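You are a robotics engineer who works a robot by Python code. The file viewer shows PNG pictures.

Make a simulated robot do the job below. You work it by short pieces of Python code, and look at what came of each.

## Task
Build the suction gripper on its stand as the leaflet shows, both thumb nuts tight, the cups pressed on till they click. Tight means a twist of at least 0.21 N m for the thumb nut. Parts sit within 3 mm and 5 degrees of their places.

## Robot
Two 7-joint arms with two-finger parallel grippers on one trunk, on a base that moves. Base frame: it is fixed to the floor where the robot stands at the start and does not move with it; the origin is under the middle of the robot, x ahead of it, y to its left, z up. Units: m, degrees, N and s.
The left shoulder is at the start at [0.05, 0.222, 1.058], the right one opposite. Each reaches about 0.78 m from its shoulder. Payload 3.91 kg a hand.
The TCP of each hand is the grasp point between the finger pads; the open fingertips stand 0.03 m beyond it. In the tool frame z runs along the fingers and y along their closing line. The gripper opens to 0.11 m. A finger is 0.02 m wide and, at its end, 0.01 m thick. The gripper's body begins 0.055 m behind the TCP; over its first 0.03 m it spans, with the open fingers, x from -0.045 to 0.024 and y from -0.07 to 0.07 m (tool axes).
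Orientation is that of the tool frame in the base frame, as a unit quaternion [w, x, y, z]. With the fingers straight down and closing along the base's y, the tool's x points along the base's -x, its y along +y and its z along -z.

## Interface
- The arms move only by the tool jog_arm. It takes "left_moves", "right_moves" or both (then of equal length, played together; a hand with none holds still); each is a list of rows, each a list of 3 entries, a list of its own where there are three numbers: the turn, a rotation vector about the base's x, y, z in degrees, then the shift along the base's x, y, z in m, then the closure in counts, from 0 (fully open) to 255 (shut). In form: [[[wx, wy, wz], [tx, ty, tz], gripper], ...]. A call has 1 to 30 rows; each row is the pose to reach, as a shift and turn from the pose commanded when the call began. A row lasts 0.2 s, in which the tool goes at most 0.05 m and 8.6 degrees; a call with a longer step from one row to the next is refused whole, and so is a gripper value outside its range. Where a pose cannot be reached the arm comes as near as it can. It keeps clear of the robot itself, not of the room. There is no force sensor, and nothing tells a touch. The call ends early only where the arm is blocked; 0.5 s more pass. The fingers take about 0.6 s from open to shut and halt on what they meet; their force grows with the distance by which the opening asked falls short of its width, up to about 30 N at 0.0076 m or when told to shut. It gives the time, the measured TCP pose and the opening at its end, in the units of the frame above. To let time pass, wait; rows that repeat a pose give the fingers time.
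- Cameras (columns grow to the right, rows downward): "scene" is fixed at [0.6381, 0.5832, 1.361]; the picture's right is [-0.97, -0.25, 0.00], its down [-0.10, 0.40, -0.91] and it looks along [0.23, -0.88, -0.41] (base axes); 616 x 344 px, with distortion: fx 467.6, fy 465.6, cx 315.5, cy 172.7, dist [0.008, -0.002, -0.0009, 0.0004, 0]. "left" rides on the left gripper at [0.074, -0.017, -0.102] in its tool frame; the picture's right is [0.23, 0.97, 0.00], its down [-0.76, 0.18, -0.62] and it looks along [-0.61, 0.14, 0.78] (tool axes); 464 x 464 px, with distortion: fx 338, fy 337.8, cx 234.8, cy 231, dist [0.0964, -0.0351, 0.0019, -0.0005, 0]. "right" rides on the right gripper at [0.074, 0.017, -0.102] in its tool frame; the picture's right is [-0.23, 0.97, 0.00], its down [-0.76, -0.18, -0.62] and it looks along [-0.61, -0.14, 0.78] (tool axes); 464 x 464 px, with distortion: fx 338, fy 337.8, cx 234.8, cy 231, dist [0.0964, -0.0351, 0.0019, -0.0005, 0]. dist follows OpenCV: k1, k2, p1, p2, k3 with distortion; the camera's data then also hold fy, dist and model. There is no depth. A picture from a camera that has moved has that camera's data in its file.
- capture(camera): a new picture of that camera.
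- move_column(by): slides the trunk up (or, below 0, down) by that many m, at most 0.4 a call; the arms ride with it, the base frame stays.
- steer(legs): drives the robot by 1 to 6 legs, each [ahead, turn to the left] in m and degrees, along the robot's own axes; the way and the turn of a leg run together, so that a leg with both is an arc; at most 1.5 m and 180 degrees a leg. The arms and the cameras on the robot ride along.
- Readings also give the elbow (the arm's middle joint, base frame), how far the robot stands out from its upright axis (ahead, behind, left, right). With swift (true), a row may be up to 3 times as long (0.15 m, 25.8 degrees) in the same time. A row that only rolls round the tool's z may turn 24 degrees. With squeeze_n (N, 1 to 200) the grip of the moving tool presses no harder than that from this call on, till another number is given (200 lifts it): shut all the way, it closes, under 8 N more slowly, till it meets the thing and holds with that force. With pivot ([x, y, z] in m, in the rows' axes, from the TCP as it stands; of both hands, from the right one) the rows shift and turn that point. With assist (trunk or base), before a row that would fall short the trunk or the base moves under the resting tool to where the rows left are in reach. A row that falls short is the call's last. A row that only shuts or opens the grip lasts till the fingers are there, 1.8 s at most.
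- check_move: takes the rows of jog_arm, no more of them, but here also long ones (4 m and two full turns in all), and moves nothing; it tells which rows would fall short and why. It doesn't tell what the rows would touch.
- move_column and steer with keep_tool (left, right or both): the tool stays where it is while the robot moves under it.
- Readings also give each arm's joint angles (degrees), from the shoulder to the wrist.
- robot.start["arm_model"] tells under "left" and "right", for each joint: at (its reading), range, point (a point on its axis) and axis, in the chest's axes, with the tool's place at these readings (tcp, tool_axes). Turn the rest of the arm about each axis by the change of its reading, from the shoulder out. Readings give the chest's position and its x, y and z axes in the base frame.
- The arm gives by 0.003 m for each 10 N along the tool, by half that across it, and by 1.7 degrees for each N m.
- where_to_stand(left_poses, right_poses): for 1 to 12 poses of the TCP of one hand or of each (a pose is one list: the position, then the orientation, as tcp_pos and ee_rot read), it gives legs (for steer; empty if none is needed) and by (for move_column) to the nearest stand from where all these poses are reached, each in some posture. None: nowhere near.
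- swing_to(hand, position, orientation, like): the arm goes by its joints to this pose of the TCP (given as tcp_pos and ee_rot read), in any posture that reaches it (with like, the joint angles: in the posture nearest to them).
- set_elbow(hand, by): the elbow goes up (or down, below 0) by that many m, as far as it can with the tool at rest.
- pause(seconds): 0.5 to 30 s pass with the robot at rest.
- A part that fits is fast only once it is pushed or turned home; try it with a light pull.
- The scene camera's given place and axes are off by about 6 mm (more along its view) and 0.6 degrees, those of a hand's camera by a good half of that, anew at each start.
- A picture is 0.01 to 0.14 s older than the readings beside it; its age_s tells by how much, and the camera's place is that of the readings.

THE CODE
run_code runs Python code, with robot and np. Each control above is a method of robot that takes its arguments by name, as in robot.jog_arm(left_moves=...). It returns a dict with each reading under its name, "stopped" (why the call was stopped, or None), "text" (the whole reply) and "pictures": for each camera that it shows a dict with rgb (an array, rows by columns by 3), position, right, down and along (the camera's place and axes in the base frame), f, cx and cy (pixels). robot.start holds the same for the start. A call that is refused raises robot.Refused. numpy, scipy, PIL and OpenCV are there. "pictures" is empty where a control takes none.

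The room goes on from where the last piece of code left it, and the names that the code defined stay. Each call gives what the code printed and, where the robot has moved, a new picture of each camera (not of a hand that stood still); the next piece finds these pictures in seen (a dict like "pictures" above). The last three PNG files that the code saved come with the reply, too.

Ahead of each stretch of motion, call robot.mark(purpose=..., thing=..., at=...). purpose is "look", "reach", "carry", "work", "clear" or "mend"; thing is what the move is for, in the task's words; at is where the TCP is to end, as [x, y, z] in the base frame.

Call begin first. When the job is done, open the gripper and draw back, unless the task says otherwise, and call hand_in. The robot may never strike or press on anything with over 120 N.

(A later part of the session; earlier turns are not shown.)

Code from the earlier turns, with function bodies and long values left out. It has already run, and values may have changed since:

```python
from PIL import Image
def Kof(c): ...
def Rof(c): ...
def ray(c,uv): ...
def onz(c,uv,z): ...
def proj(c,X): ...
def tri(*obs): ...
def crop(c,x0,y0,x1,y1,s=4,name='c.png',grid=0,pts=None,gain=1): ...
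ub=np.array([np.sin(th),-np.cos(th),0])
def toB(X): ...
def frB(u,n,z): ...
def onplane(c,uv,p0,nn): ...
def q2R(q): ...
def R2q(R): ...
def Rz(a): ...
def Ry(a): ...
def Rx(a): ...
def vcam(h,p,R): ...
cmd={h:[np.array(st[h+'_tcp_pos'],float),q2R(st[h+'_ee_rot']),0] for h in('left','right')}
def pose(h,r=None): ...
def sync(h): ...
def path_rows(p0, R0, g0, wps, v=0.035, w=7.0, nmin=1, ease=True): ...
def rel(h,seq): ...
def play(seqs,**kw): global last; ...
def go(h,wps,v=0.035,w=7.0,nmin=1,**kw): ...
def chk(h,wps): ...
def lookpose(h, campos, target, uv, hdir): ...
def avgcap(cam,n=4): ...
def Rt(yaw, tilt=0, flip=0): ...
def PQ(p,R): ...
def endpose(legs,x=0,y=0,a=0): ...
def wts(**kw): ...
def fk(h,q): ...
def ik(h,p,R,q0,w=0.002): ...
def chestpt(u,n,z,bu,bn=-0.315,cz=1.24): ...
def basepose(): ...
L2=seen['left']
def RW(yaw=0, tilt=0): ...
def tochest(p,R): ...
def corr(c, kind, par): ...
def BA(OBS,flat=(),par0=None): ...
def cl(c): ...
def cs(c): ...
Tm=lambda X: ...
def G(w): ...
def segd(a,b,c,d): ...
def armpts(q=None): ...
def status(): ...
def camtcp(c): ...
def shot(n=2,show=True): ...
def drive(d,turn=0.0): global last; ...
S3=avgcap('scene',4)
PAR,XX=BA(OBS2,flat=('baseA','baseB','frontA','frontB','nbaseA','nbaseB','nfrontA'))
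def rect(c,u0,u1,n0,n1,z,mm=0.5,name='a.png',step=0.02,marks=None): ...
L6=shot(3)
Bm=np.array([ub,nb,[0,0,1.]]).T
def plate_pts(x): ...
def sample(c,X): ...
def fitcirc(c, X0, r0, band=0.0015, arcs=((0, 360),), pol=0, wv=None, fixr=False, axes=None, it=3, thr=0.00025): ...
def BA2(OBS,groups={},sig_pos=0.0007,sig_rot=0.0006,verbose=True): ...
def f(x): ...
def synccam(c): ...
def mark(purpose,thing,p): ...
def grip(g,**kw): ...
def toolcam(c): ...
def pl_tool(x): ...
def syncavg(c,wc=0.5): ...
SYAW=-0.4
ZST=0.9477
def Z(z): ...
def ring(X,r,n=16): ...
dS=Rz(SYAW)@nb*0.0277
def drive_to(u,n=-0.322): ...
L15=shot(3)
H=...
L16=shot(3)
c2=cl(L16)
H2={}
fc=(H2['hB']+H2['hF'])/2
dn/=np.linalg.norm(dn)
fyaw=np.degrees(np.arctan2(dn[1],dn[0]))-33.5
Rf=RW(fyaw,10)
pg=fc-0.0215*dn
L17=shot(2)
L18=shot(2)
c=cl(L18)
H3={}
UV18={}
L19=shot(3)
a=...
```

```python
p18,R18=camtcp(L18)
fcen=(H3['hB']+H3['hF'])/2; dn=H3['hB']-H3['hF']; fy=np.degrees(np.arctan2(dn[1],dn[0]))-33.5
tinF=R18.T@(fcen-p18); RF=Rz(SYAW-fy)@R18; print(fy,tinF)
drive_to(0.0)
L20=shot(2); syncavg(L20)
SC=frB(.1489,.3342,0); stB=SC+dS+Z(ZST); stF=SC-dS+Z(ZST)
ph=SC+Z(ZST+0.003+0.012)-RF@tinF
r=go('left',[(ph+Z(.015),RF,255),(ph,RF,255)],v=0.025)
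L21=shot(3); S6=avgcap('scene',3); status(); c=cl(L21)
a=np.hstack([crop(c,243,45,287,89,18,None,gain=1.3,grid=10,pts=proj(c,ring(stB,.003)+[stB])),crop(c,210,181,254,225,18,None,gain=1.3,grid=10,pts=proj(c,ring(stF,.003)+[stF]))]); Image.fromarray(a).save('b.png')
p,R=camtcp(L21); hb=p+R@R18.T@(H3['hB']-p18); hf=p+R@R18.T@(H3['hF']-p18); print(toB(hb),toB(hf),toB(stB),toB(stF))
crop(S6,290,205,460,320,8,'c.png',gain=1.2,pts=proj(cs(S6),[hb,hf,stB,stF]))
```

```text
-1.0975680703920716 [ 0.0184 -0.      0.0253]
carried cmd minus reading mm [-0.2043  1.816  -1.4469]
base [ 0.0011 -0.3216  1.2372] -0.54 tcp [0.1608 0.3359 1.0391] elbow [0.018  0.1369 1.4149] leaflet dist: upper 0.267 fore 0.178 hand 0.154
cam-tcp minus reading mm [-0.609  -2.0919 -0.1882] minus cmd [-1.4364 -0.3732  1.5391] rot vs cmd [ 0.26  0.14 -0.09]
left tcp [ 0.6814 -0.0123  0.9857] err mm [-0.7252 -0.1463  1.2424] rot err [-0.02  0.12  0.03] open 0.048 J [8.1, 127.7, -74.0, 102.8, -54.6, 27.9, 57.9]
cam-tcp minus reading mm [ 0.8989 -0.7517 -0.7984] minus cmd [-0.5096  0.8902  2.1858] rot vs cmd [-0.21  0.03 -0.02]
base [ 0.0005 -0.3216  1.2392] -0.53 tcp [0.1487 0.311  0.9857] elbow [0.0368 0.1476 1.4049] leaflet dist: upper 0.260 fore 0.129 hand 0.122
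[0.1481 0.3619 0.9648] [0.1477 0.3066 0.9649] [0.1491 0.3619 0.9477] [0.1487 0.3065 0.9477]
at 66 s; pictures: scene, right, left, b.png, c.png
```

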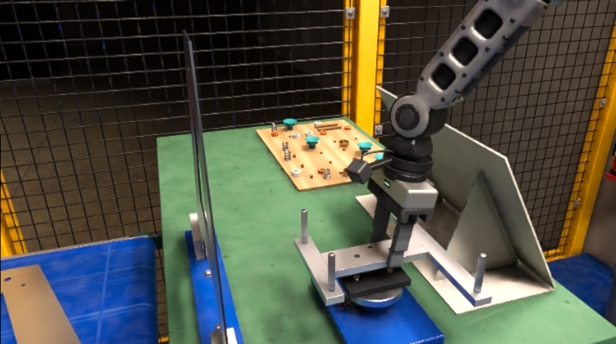

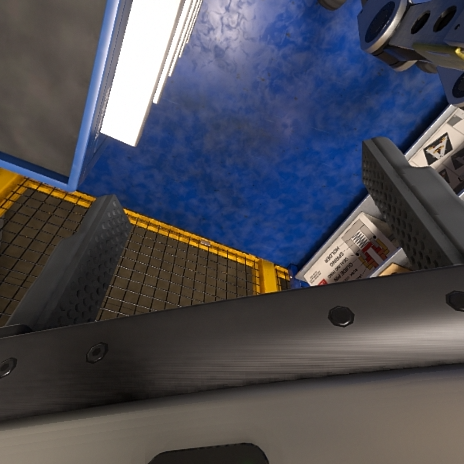

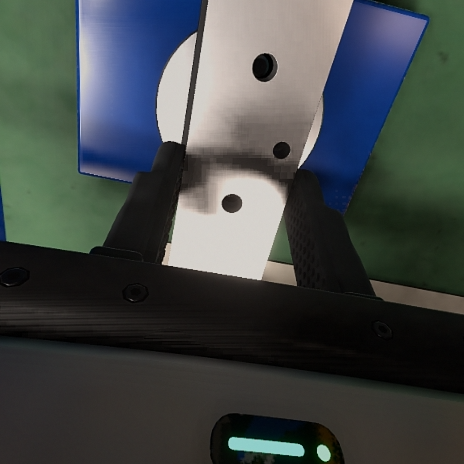

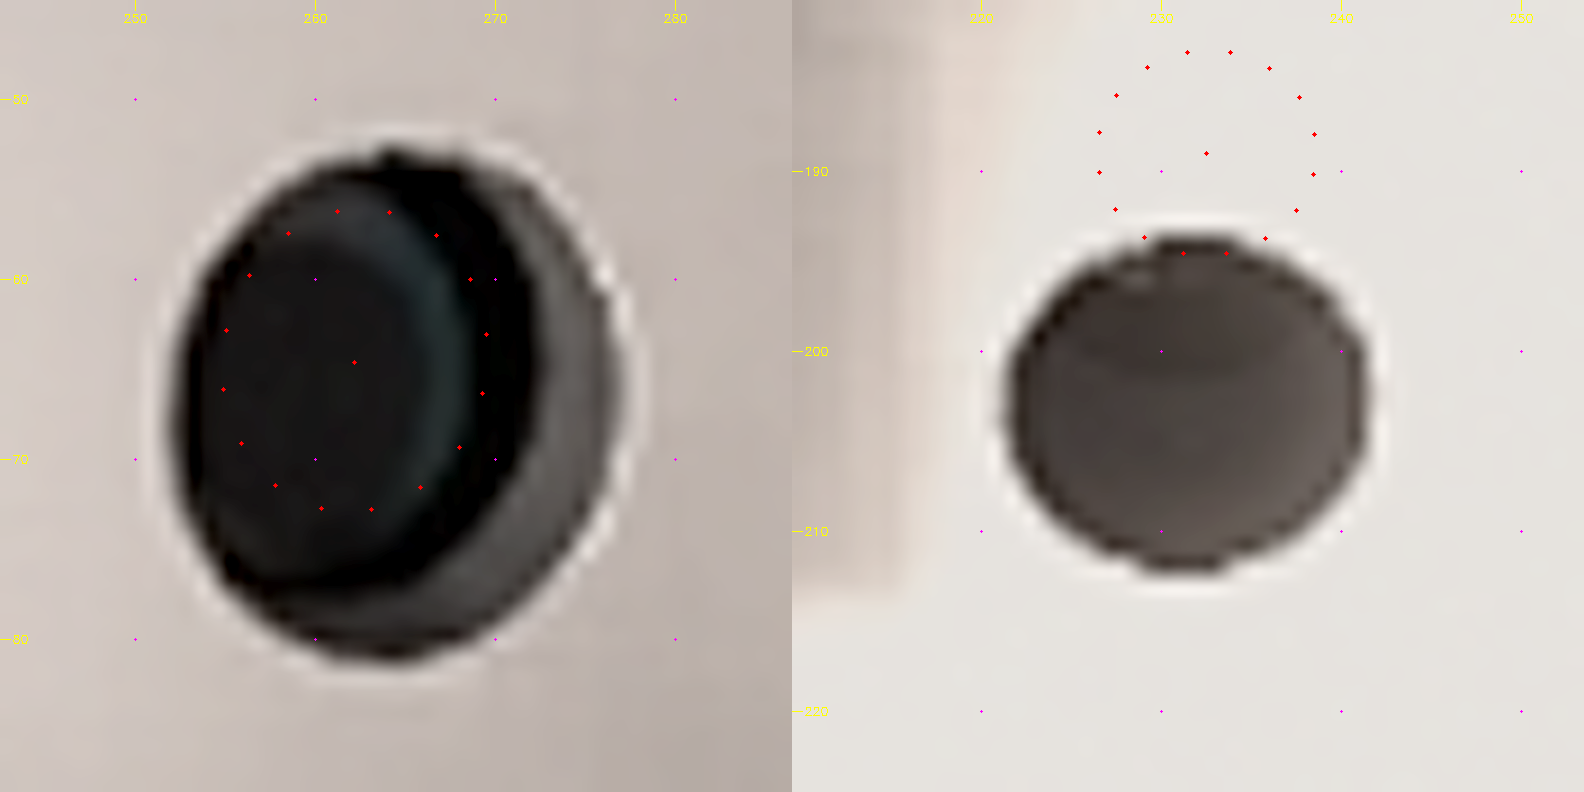

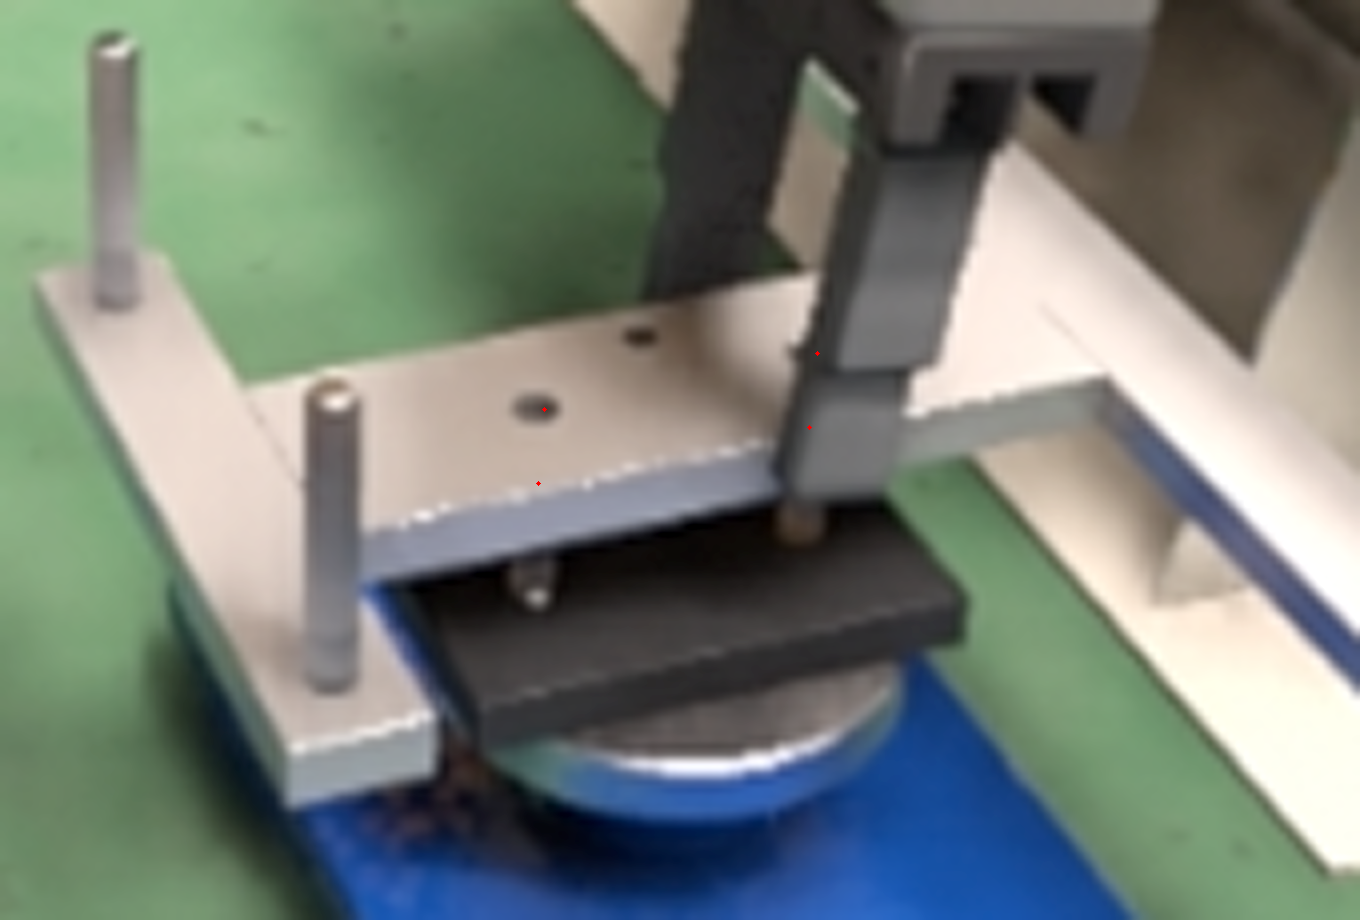

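```python
Xs_=onz(c,(258.8,66.2),ZST); d=Xs_-hb; print(Bm.T@d*1e3)
d[2]=0
p1=cmd['left'][0]+d
r=go('left',[(p1-Z(.003),RF,255),(p1-Z(.012),RF,255)],v=0.004)
L22=shot(2)
a=np.hstack([crop(L21,180,30,340,250,5,None,gain=1.2),crop(L22,180,30,340,250,5,None,gain=1.2,pts=list(UV18.values()))]); Image.fromarray(a).save('b.png')
```

```text
[ -0.2601  -0.8155 -17.0593]
left tcp [ 0.6807 -0.0121  0.973 ] err mm [-0.6016  0.287   0.5424] rot err [-0.01  0.13 -0.08] open 0.048 J [6.7, 126.1, -74.2, 102.4, -55.4, 26.0, 58.9]
cam-tcp minus reading mm [ 1.1493 -0.0514 -1.5063] minus cmd [0.1066 0.8029 2.223 ] rot vs cmd [-0.17  0.15  0.01]
at 67 s; pictures: scene, left, b.png
```

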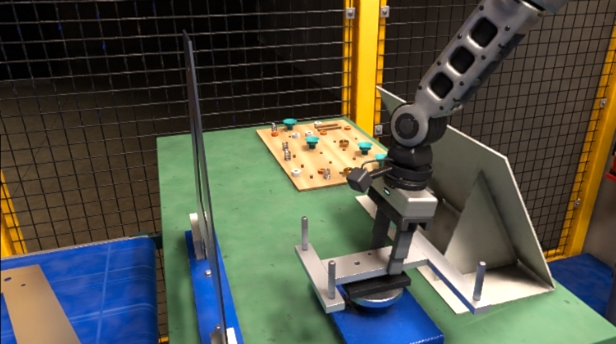

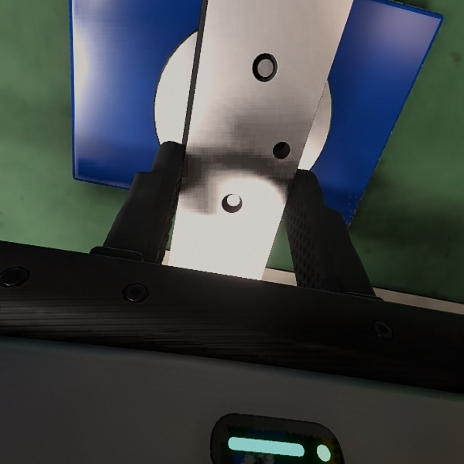

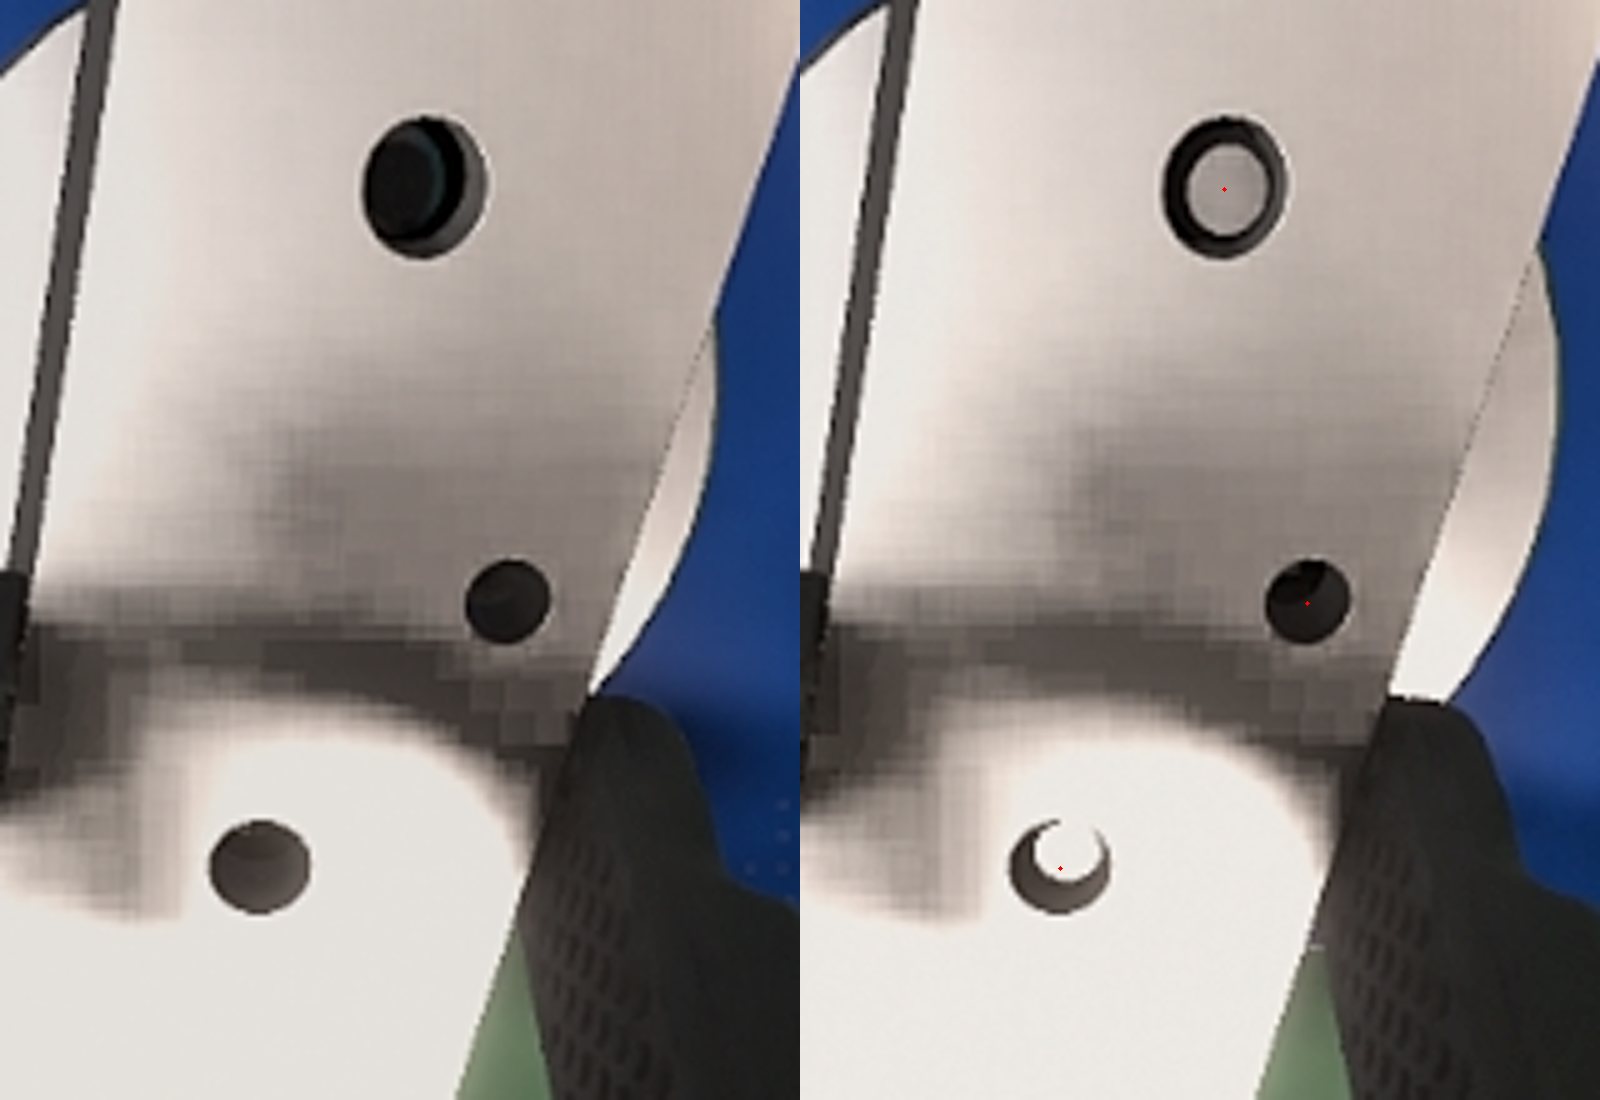

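```python
p2=p1-Z(.029)+0.0004*ub
r=go('left',[(p2,RF,255)],v=0.006)
L23=shot(2); S7=avgcap('scene',3); status()
crop(L23,150,0,370,280,4.5,'b.png',gain=1.2,grid=20,pts=list(UV18.values())+list(proj(cl(L23),[stB,stF])))
crop(S7,290,215,500,330,7,'c.png',gain=1.2)
```

```text
left tcp [ 0.6818 -0.0113  0.9576] err mm [0.2776 1.4205 2.1424] rot err [0.12 0.05 0.04] open 0.048 J [4.4, 123.7, -73.7, 101.4, -56.5, 23.8, 60.4]
cam-tcp minus reading mm [-0.3507 -0.9114  0.822 ] minus cmd [-0.3936  2.0736  1.275 ] rot vs cmd [-0.21  0.02 -0.03]
base [ 0.0005 -0.3216  1.2392] -0.53 tcp [0.148  0.3119 0.9576] elbow [0.0491 0.1585 1.3881] leaflet dist: upper 0.248 fore 0.116 hand 0.117
at 68 s; pictures: scene, left, b.png, c.png
```

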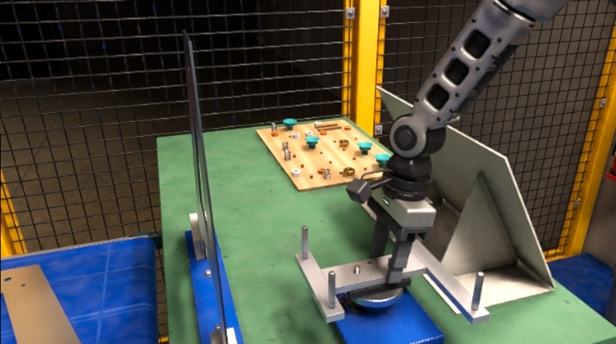

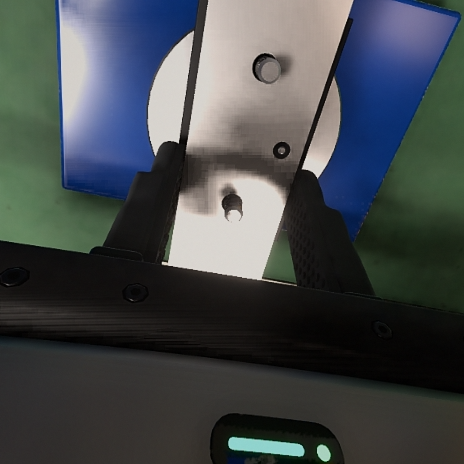

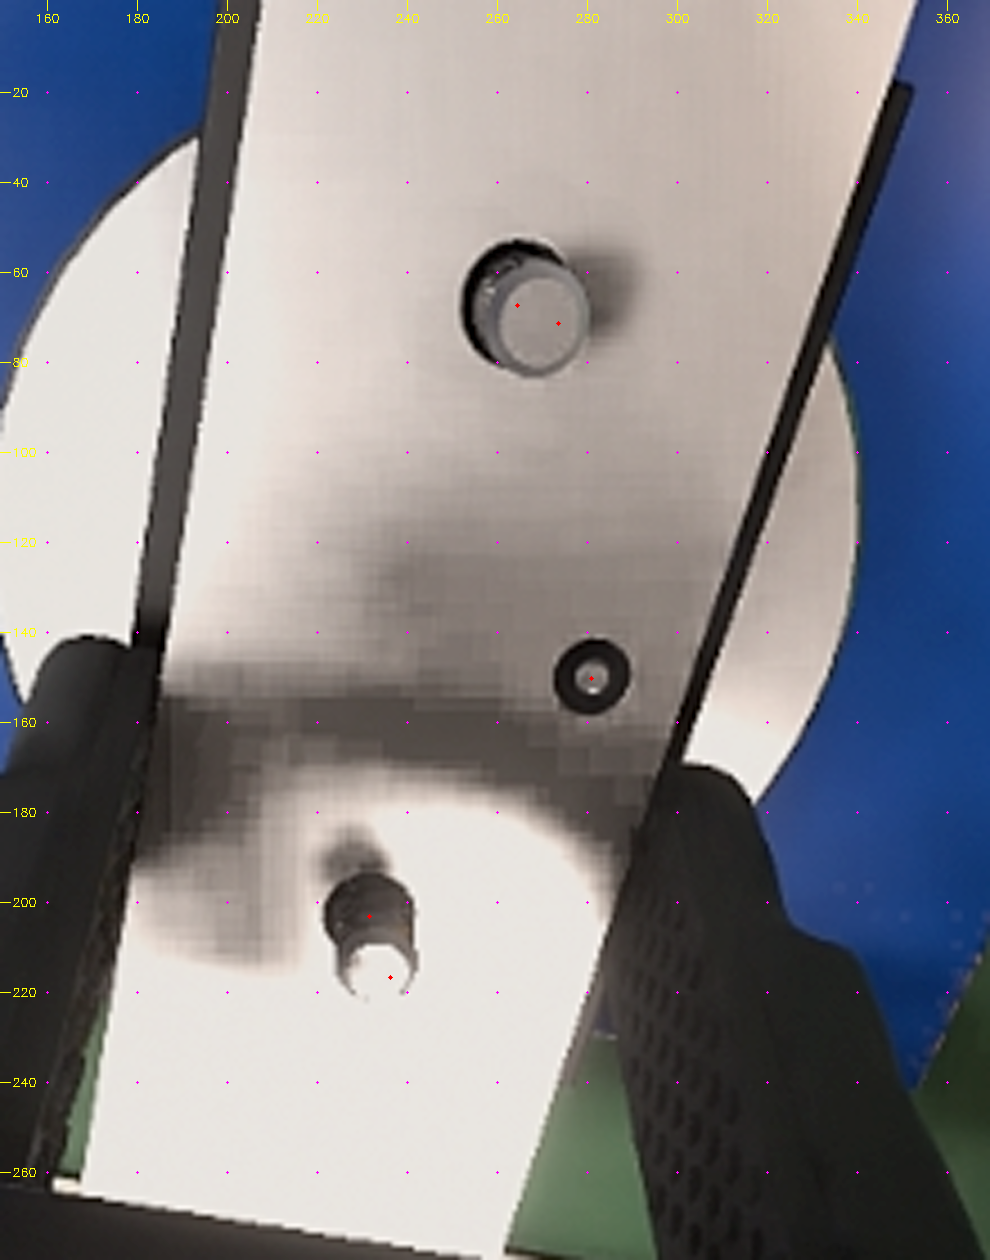

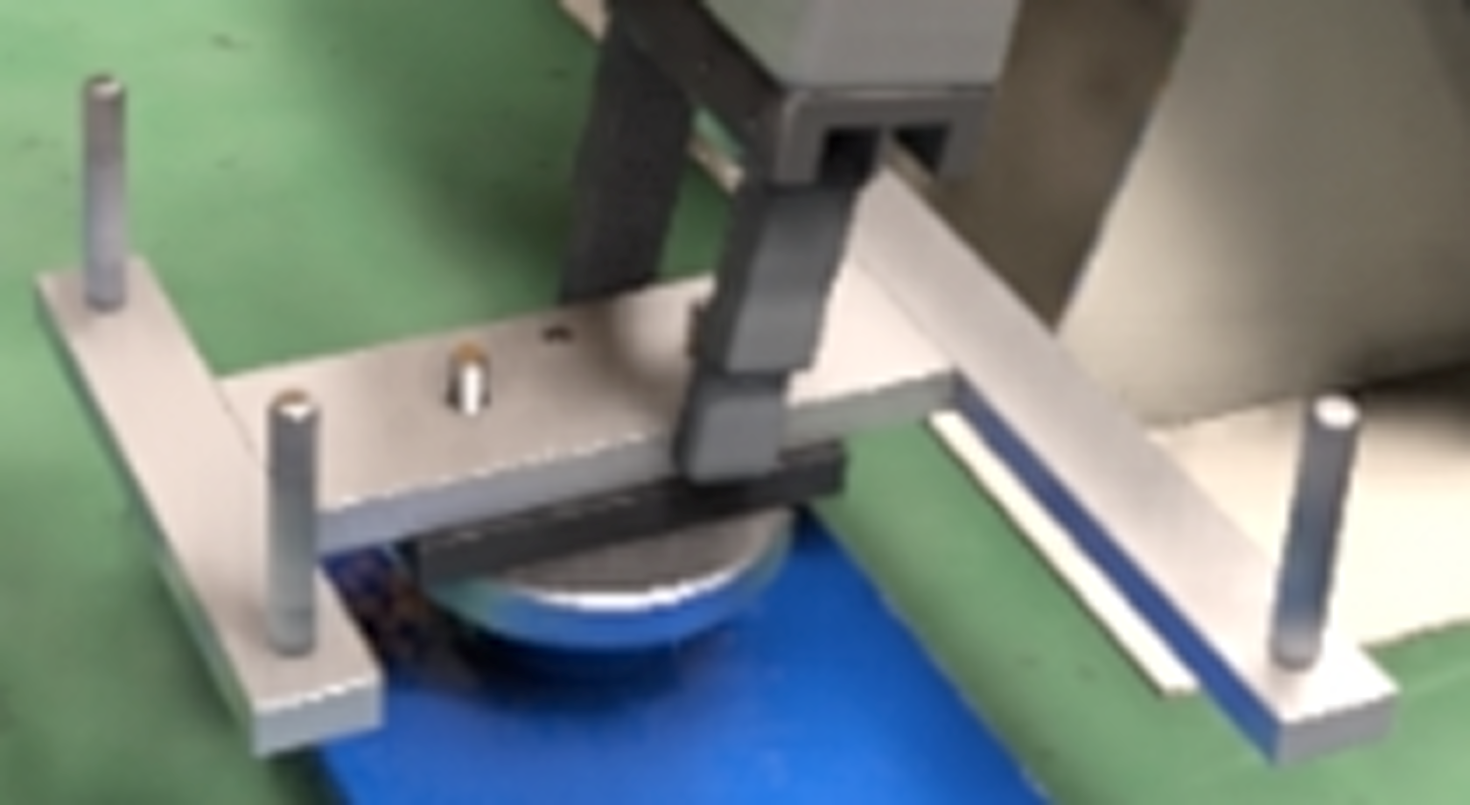

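```python
pc=frB(.15,.365,1.085)
mark('clear','frame',pc)
r=grip(G(.064))
L24=shot(2)
r=go('left',[(p2+Z(.05),RF,G(.064)),(pc,RW(0,0),G(.064))],v=0.04)
L25=shot(3); S8=avgcap('scene',3); status()
crop(L25,0,0,464,310,3.5,'a.png',grid=20,pts=proj(cl(L25),[stB,stF]))
a=np.hstack([crop(L23,180,30,340,250,4,None,gain=1.2),crop(L24,180,30,340,250,4,None,gain=1.2)]); Image.fromarray(a).save('b.png')
crop(S8,290,195,500,330,7,'c.png',gain=1.2,grid=20)
```

```text
left tcp [ 0.6817 -0.012   0.956 ] err mm [0.1776 0.7205 0.5424] rot err [0.12 0.05 0.04] open 0.0635 J [4.4, 123.7, -73.7, 101.5, -56.5, 23.7, 60.5]
cam-tcp minus reading mm [ 0.6678 -0.1896 -0.935 ] minus cmd [0.4904 1.1471 1.5798] rot vs cmd [-0.12 -0.02 -0.03]
left tcp [0.727  0.0167 1.0858] err mm [-0.1589  0.3259  0.8   ] rot err [-0.14  0.08 -0.04] open 0.0635 J [20.0, 127.7, -70.5, 79.3, -40.2, 62.1, 36.6]
cam-tcp minus reading mm [ 0.023  -0.4481  0.2312] minus cmd [-0.3882  0.7112  0.5681] rot vs cmd [-0.17  0.12  0.1 ]
base [ 0.0003 -0.322   1.2392] -0.53 tcp [0.1496 0.365  1.0858] elbow [0.0038 0.1473 1.3984] leaflet dist: upper 0.261 fore 0.240 hand 0.199
at 70 s; pictures: scene, left, a.png, b.png, c.png
```

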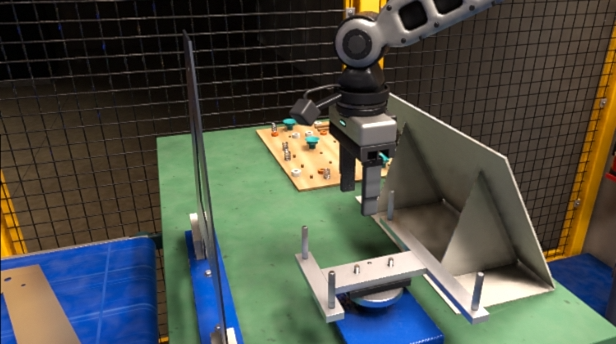

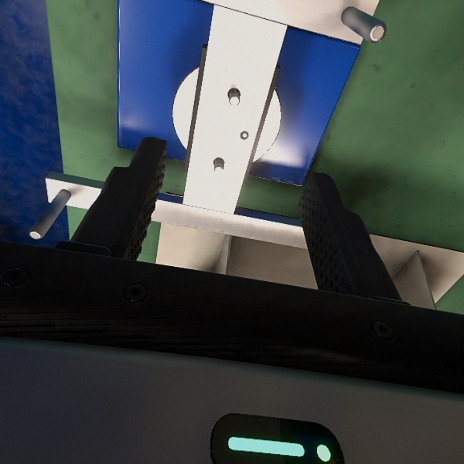

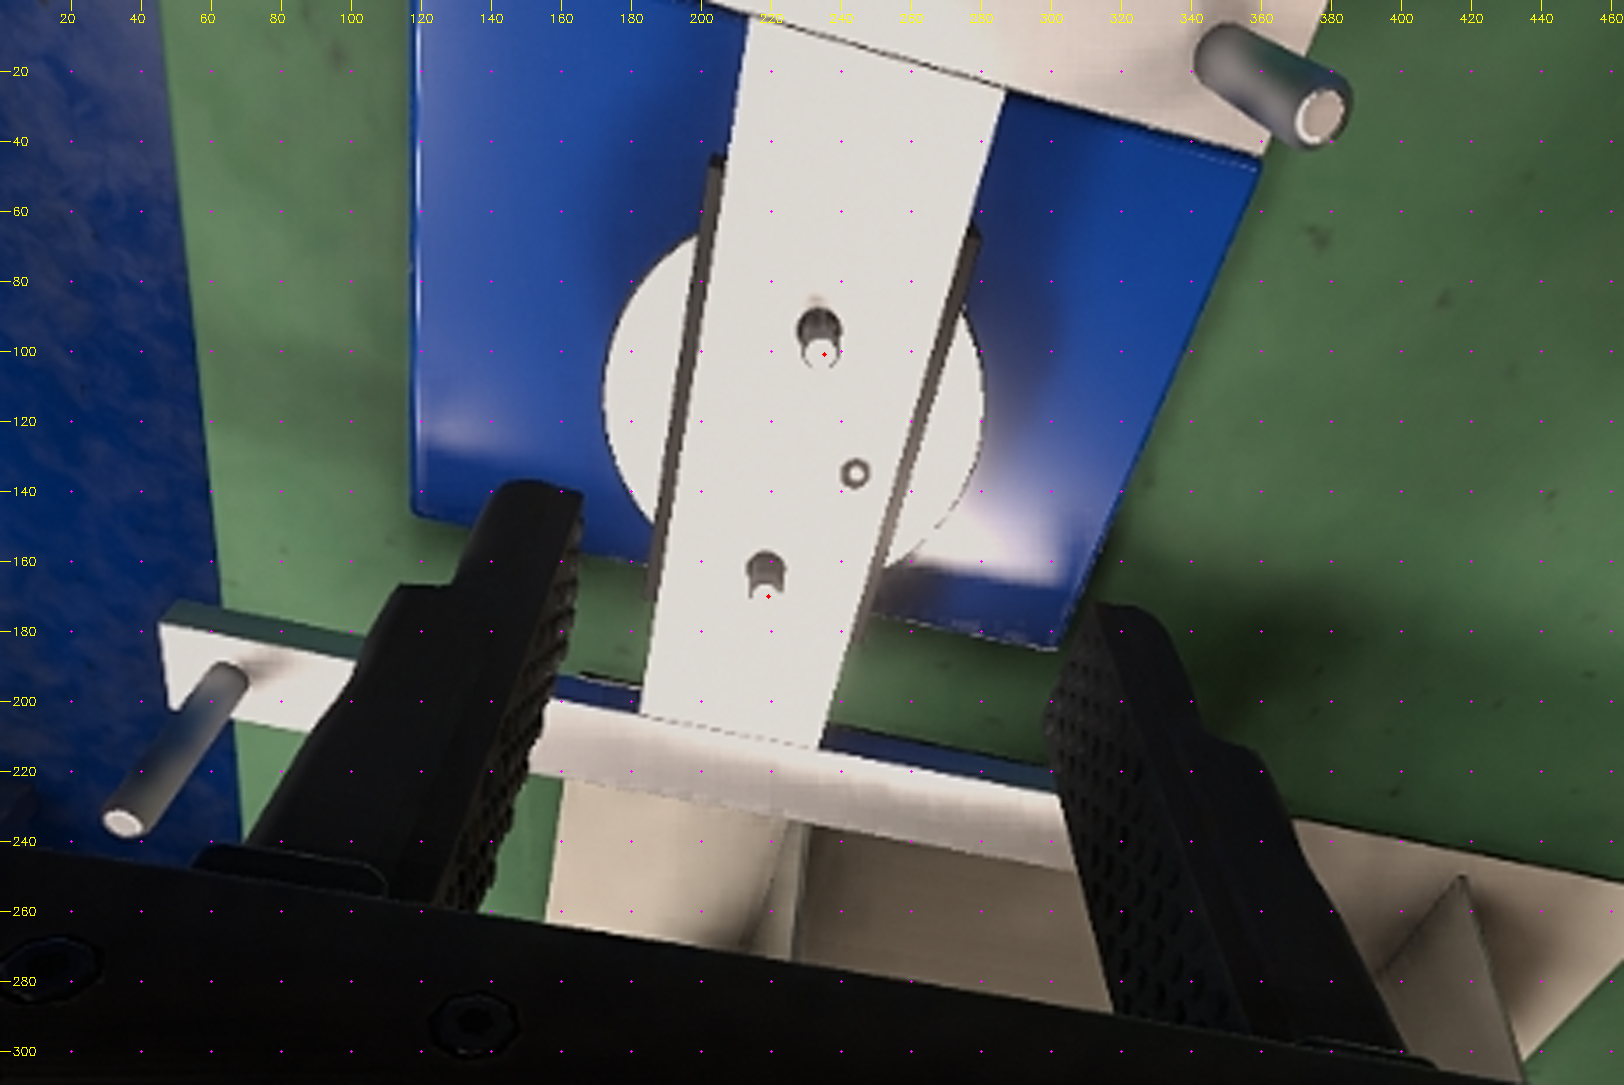

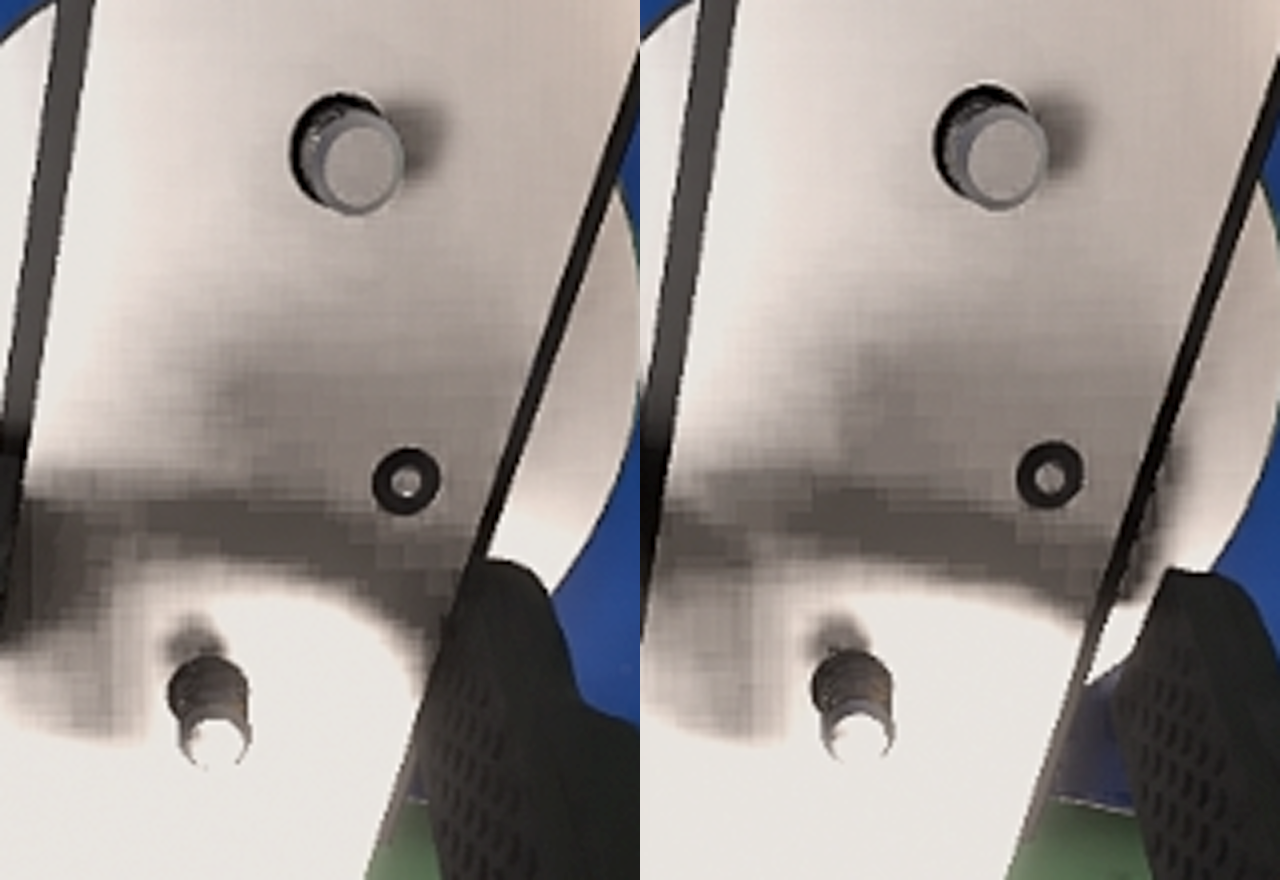

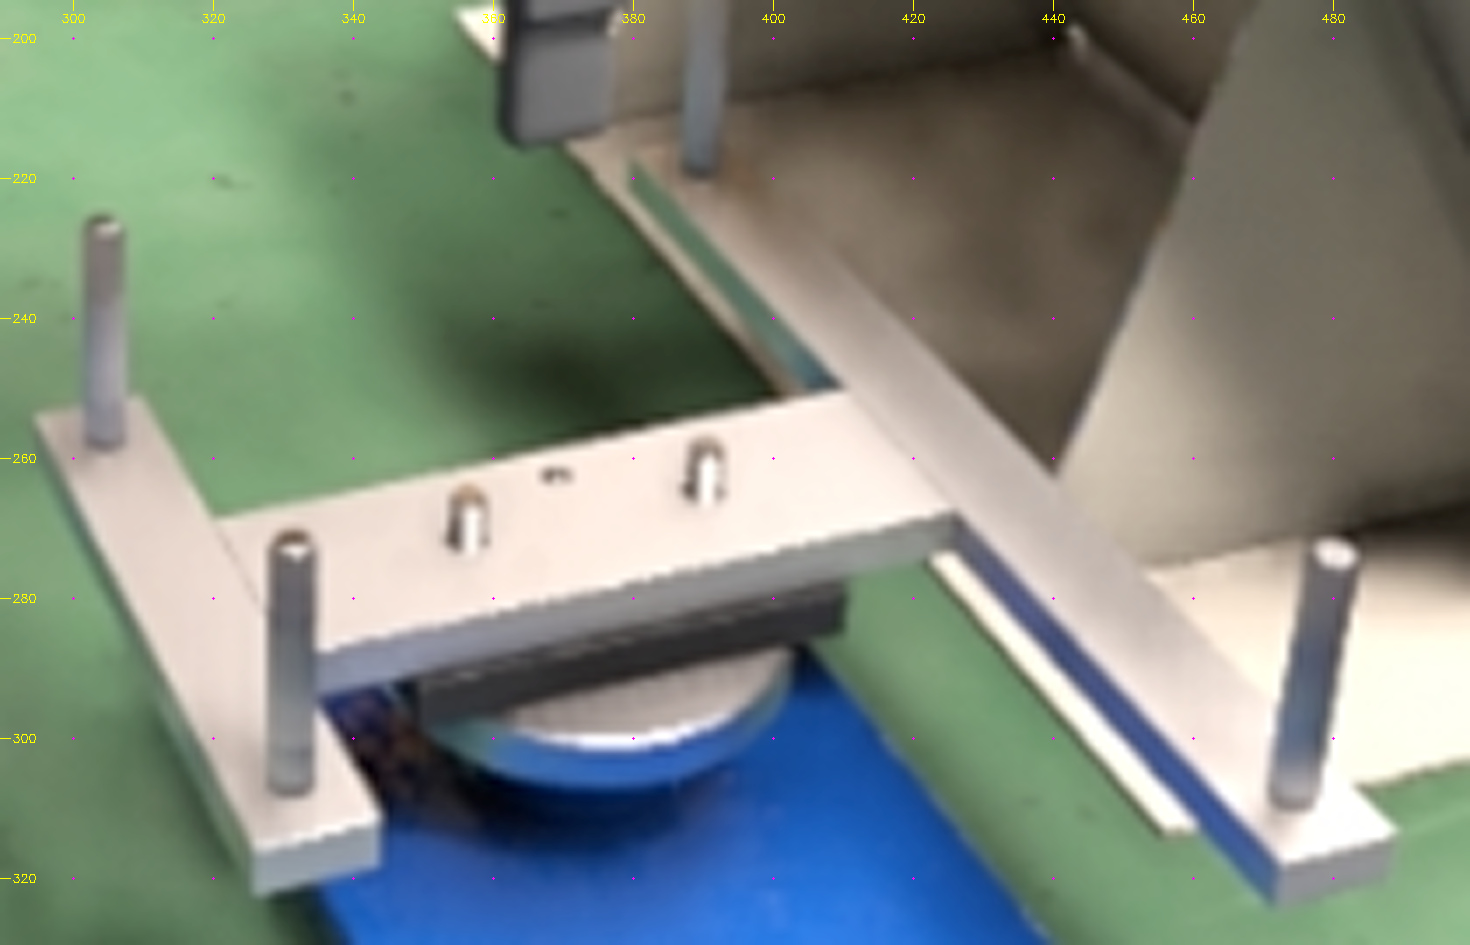

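```python
mark('reach','thumb nut',frB(.6263,.1738,.891))
drive_to(0.51)
La=shot(2); syncavg(La)
r=go('left',[(frB(.6263,.1738,.94),RW(0),G(.05))],v=0.045)
Lb=shot(3); status()
crop(Lb,0,0,464,310,3.5,'a.png',grid=20,pts=proj(cl(Lb),[XX['nut1'],XX['or1'],XX['p3']]))
crop(La,100,60,330,290,6,'b.png',grid=20,pts=proj(cl(La),[XX['nut1'],XX['or1'],XX['p3']]))
```

```text
carried cmd minus reading mm [-0.1759  0.9514 -1.6441]
base [ 0.5127 -0.3243  1.238 ] 0.08 tcp [0.6556 0.3639 1.0854] elbow [0.5115 0.1446 1.3978] leaflet dist: upper 0.249 fore 0.252 hand 0.245
cam-tcp minus reading mm [ 0.0974 -0.6788 -0.8875] minus cmd [-0.1247 -0.3363  2.5324] rot vs cmd [-0.02  0.01  0.12]
left tcp [ 0.8304 -0.4858  0.9406] err mm [-0.2075  0.536   0.6   ] rot err [ 0.21 -0.3   0.11] open 0.0501 J [-6.7, 130.3, -73.5, 125.9, -55.9, 7.2, 66.3]
cam-tcp minus reading mm [ 0.797  -1.3486 -0.142 ] minus cmd [-0.2932  2.1003  0.7409] rot vs cmd [-0.02 -0.31  0.19]
base [ 0.5117 -0.3243  1.2386] 0.08 tcp [0.6257 0.1739 0.9406] elbow [0.5875 0.1374 1.4146] leaflet dist: upper 0.263 fore 0.108 hand 0.106
at 76 s; pictures: scene, right, left, a.png, b.png
```

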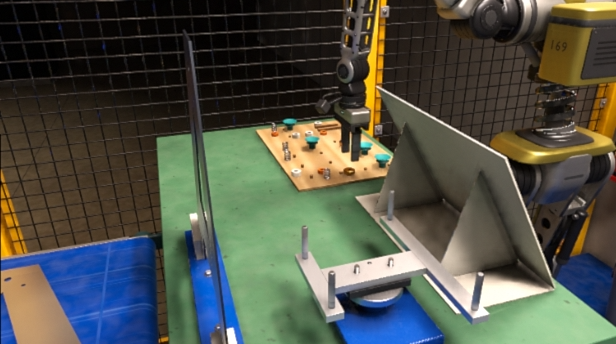

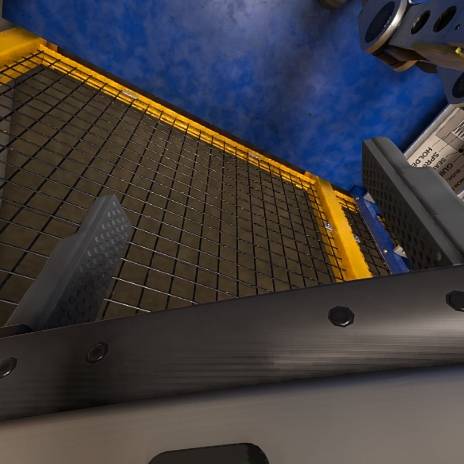

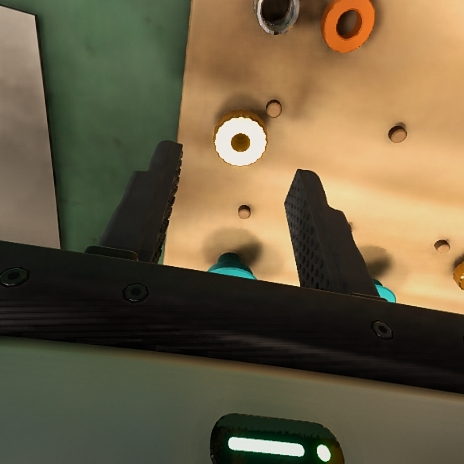

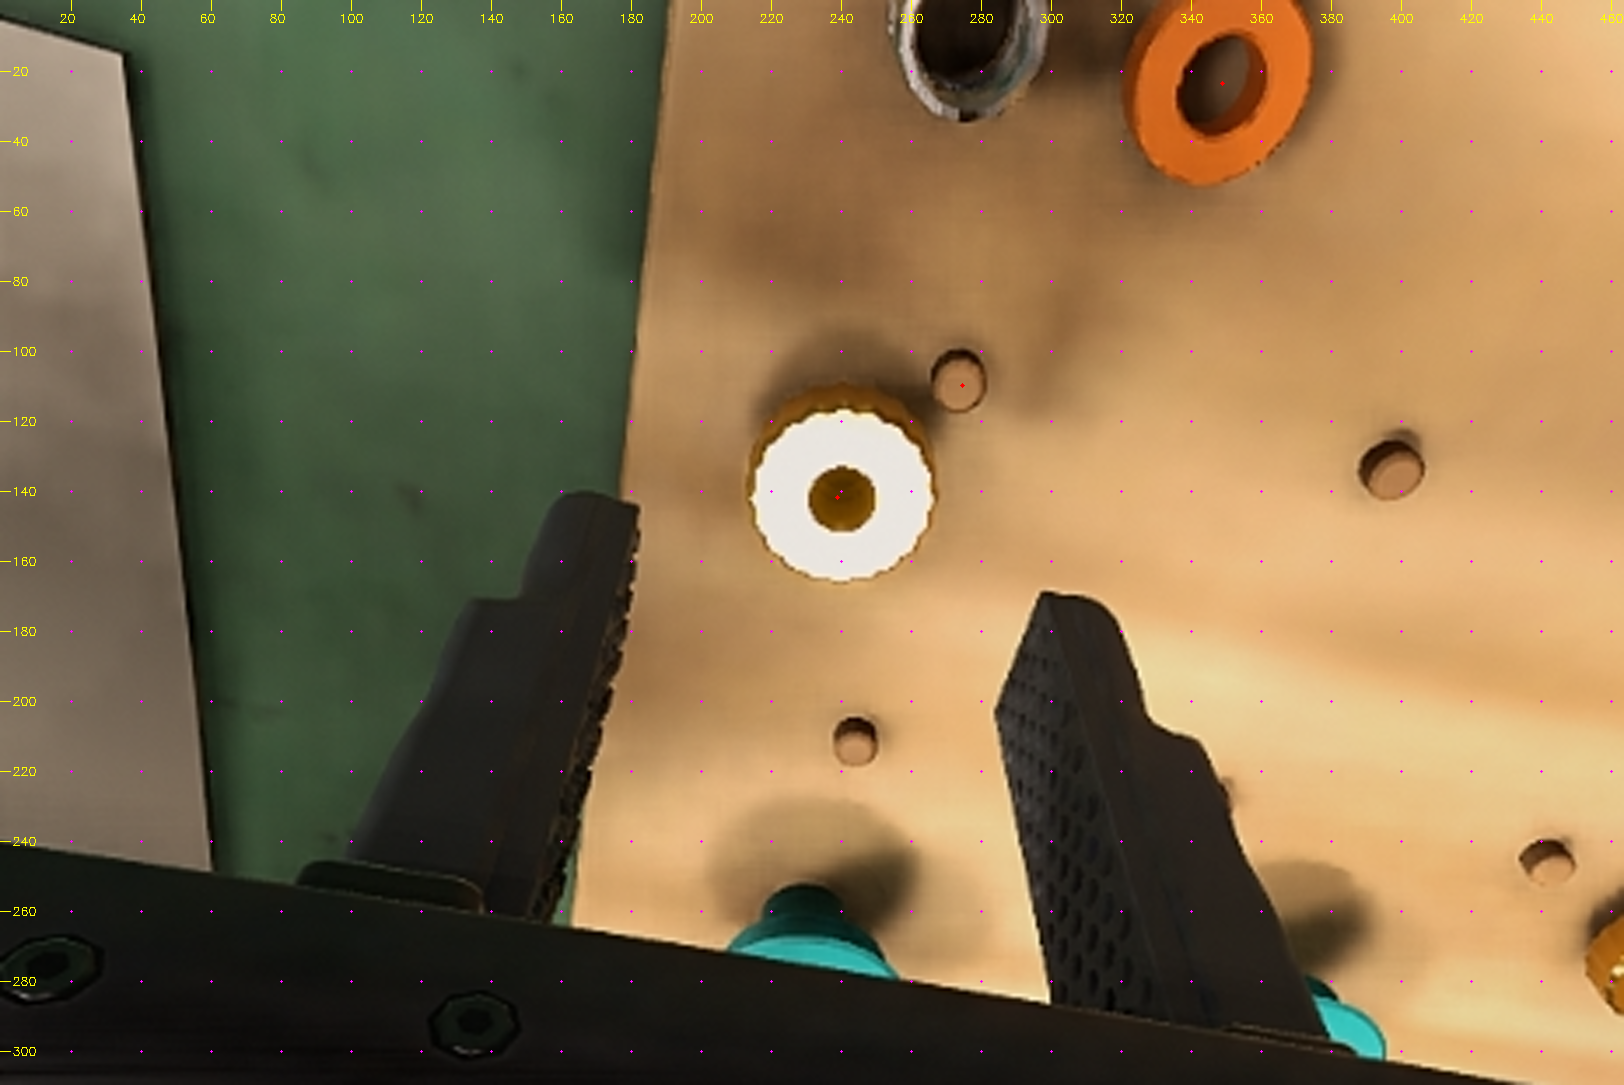

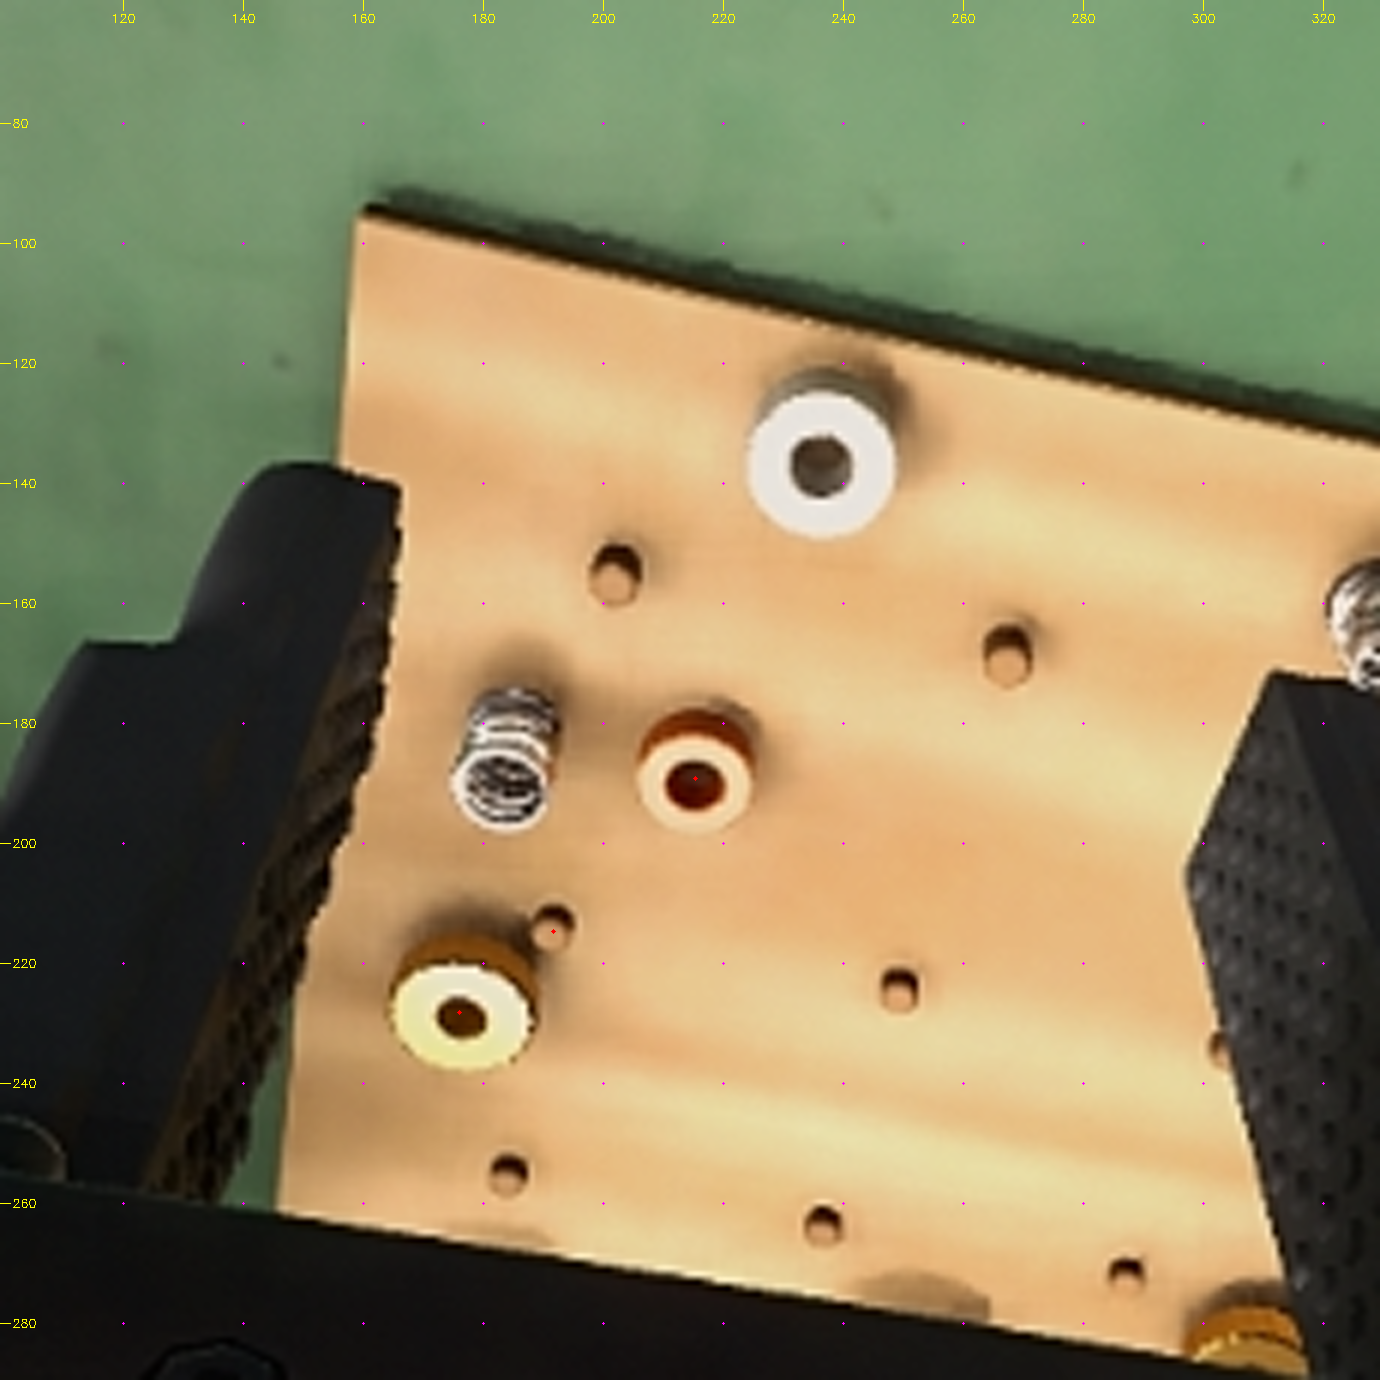

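```python
cb=cl(Lb); ca=cl(La)
ob1=fitcirc(cb,XX['nut1'],.005,band=.0015,pol=1); oa1=fitcirc(ca,XX['nut1'],.005,band=.0015,pol=1); o6=fitcirc(cl(L6),XX['nut1'],.005,band=.0015,pol=1)
for o in (ob1,oa1,o6): print(toB(o['X']),o['r']*2e3,o['inl'])
print(toB(tri((cb,ob1['uv']),(ca,oa1['uv']),(cl(L6),o6['uv']),(cl(L2),(389.8,173)))[0]))
o=fitcirc(cb,ob1['X'],.014,band=.0015,pol=-1,thr=.0005); print(toB(o['X']),o['r']*2e3,o['inl'])
Xn=ob1['X']
a=np.hstack([crop(cb,205,100,275,175,10,None,pts=proj(cb,ring(Xn-Z(.010),.0148,36))),crop(S3,338,160,360,180,37,None)[:750]]) if False else None
crop(cb,205,100,275,175,12,'a.png',pts=proj(cb,ring(Xn-Z(.010),.0148,36)))
crop(S3,335,158,362,182,30,'b.png',pts=proj(cs(S3),ring(Xn,.0148,12)+ring(Xn-Z(.010),.0148,12)))
```

```text
[0.6272 0.1735 0.8714] 10.548274512508414 0.9583333333333334
[0.6271 0.172  0.8714] 10.176067985106258 0.875
[0.6261 0.1734 0.8714] 10.663273308522381 1.0
[0.6266 0.1732 0.8717]
[0.6272 0.1736 0.8714] 27.703518053935838 1.0
at 76 s; pictures: a.png, b.png
```

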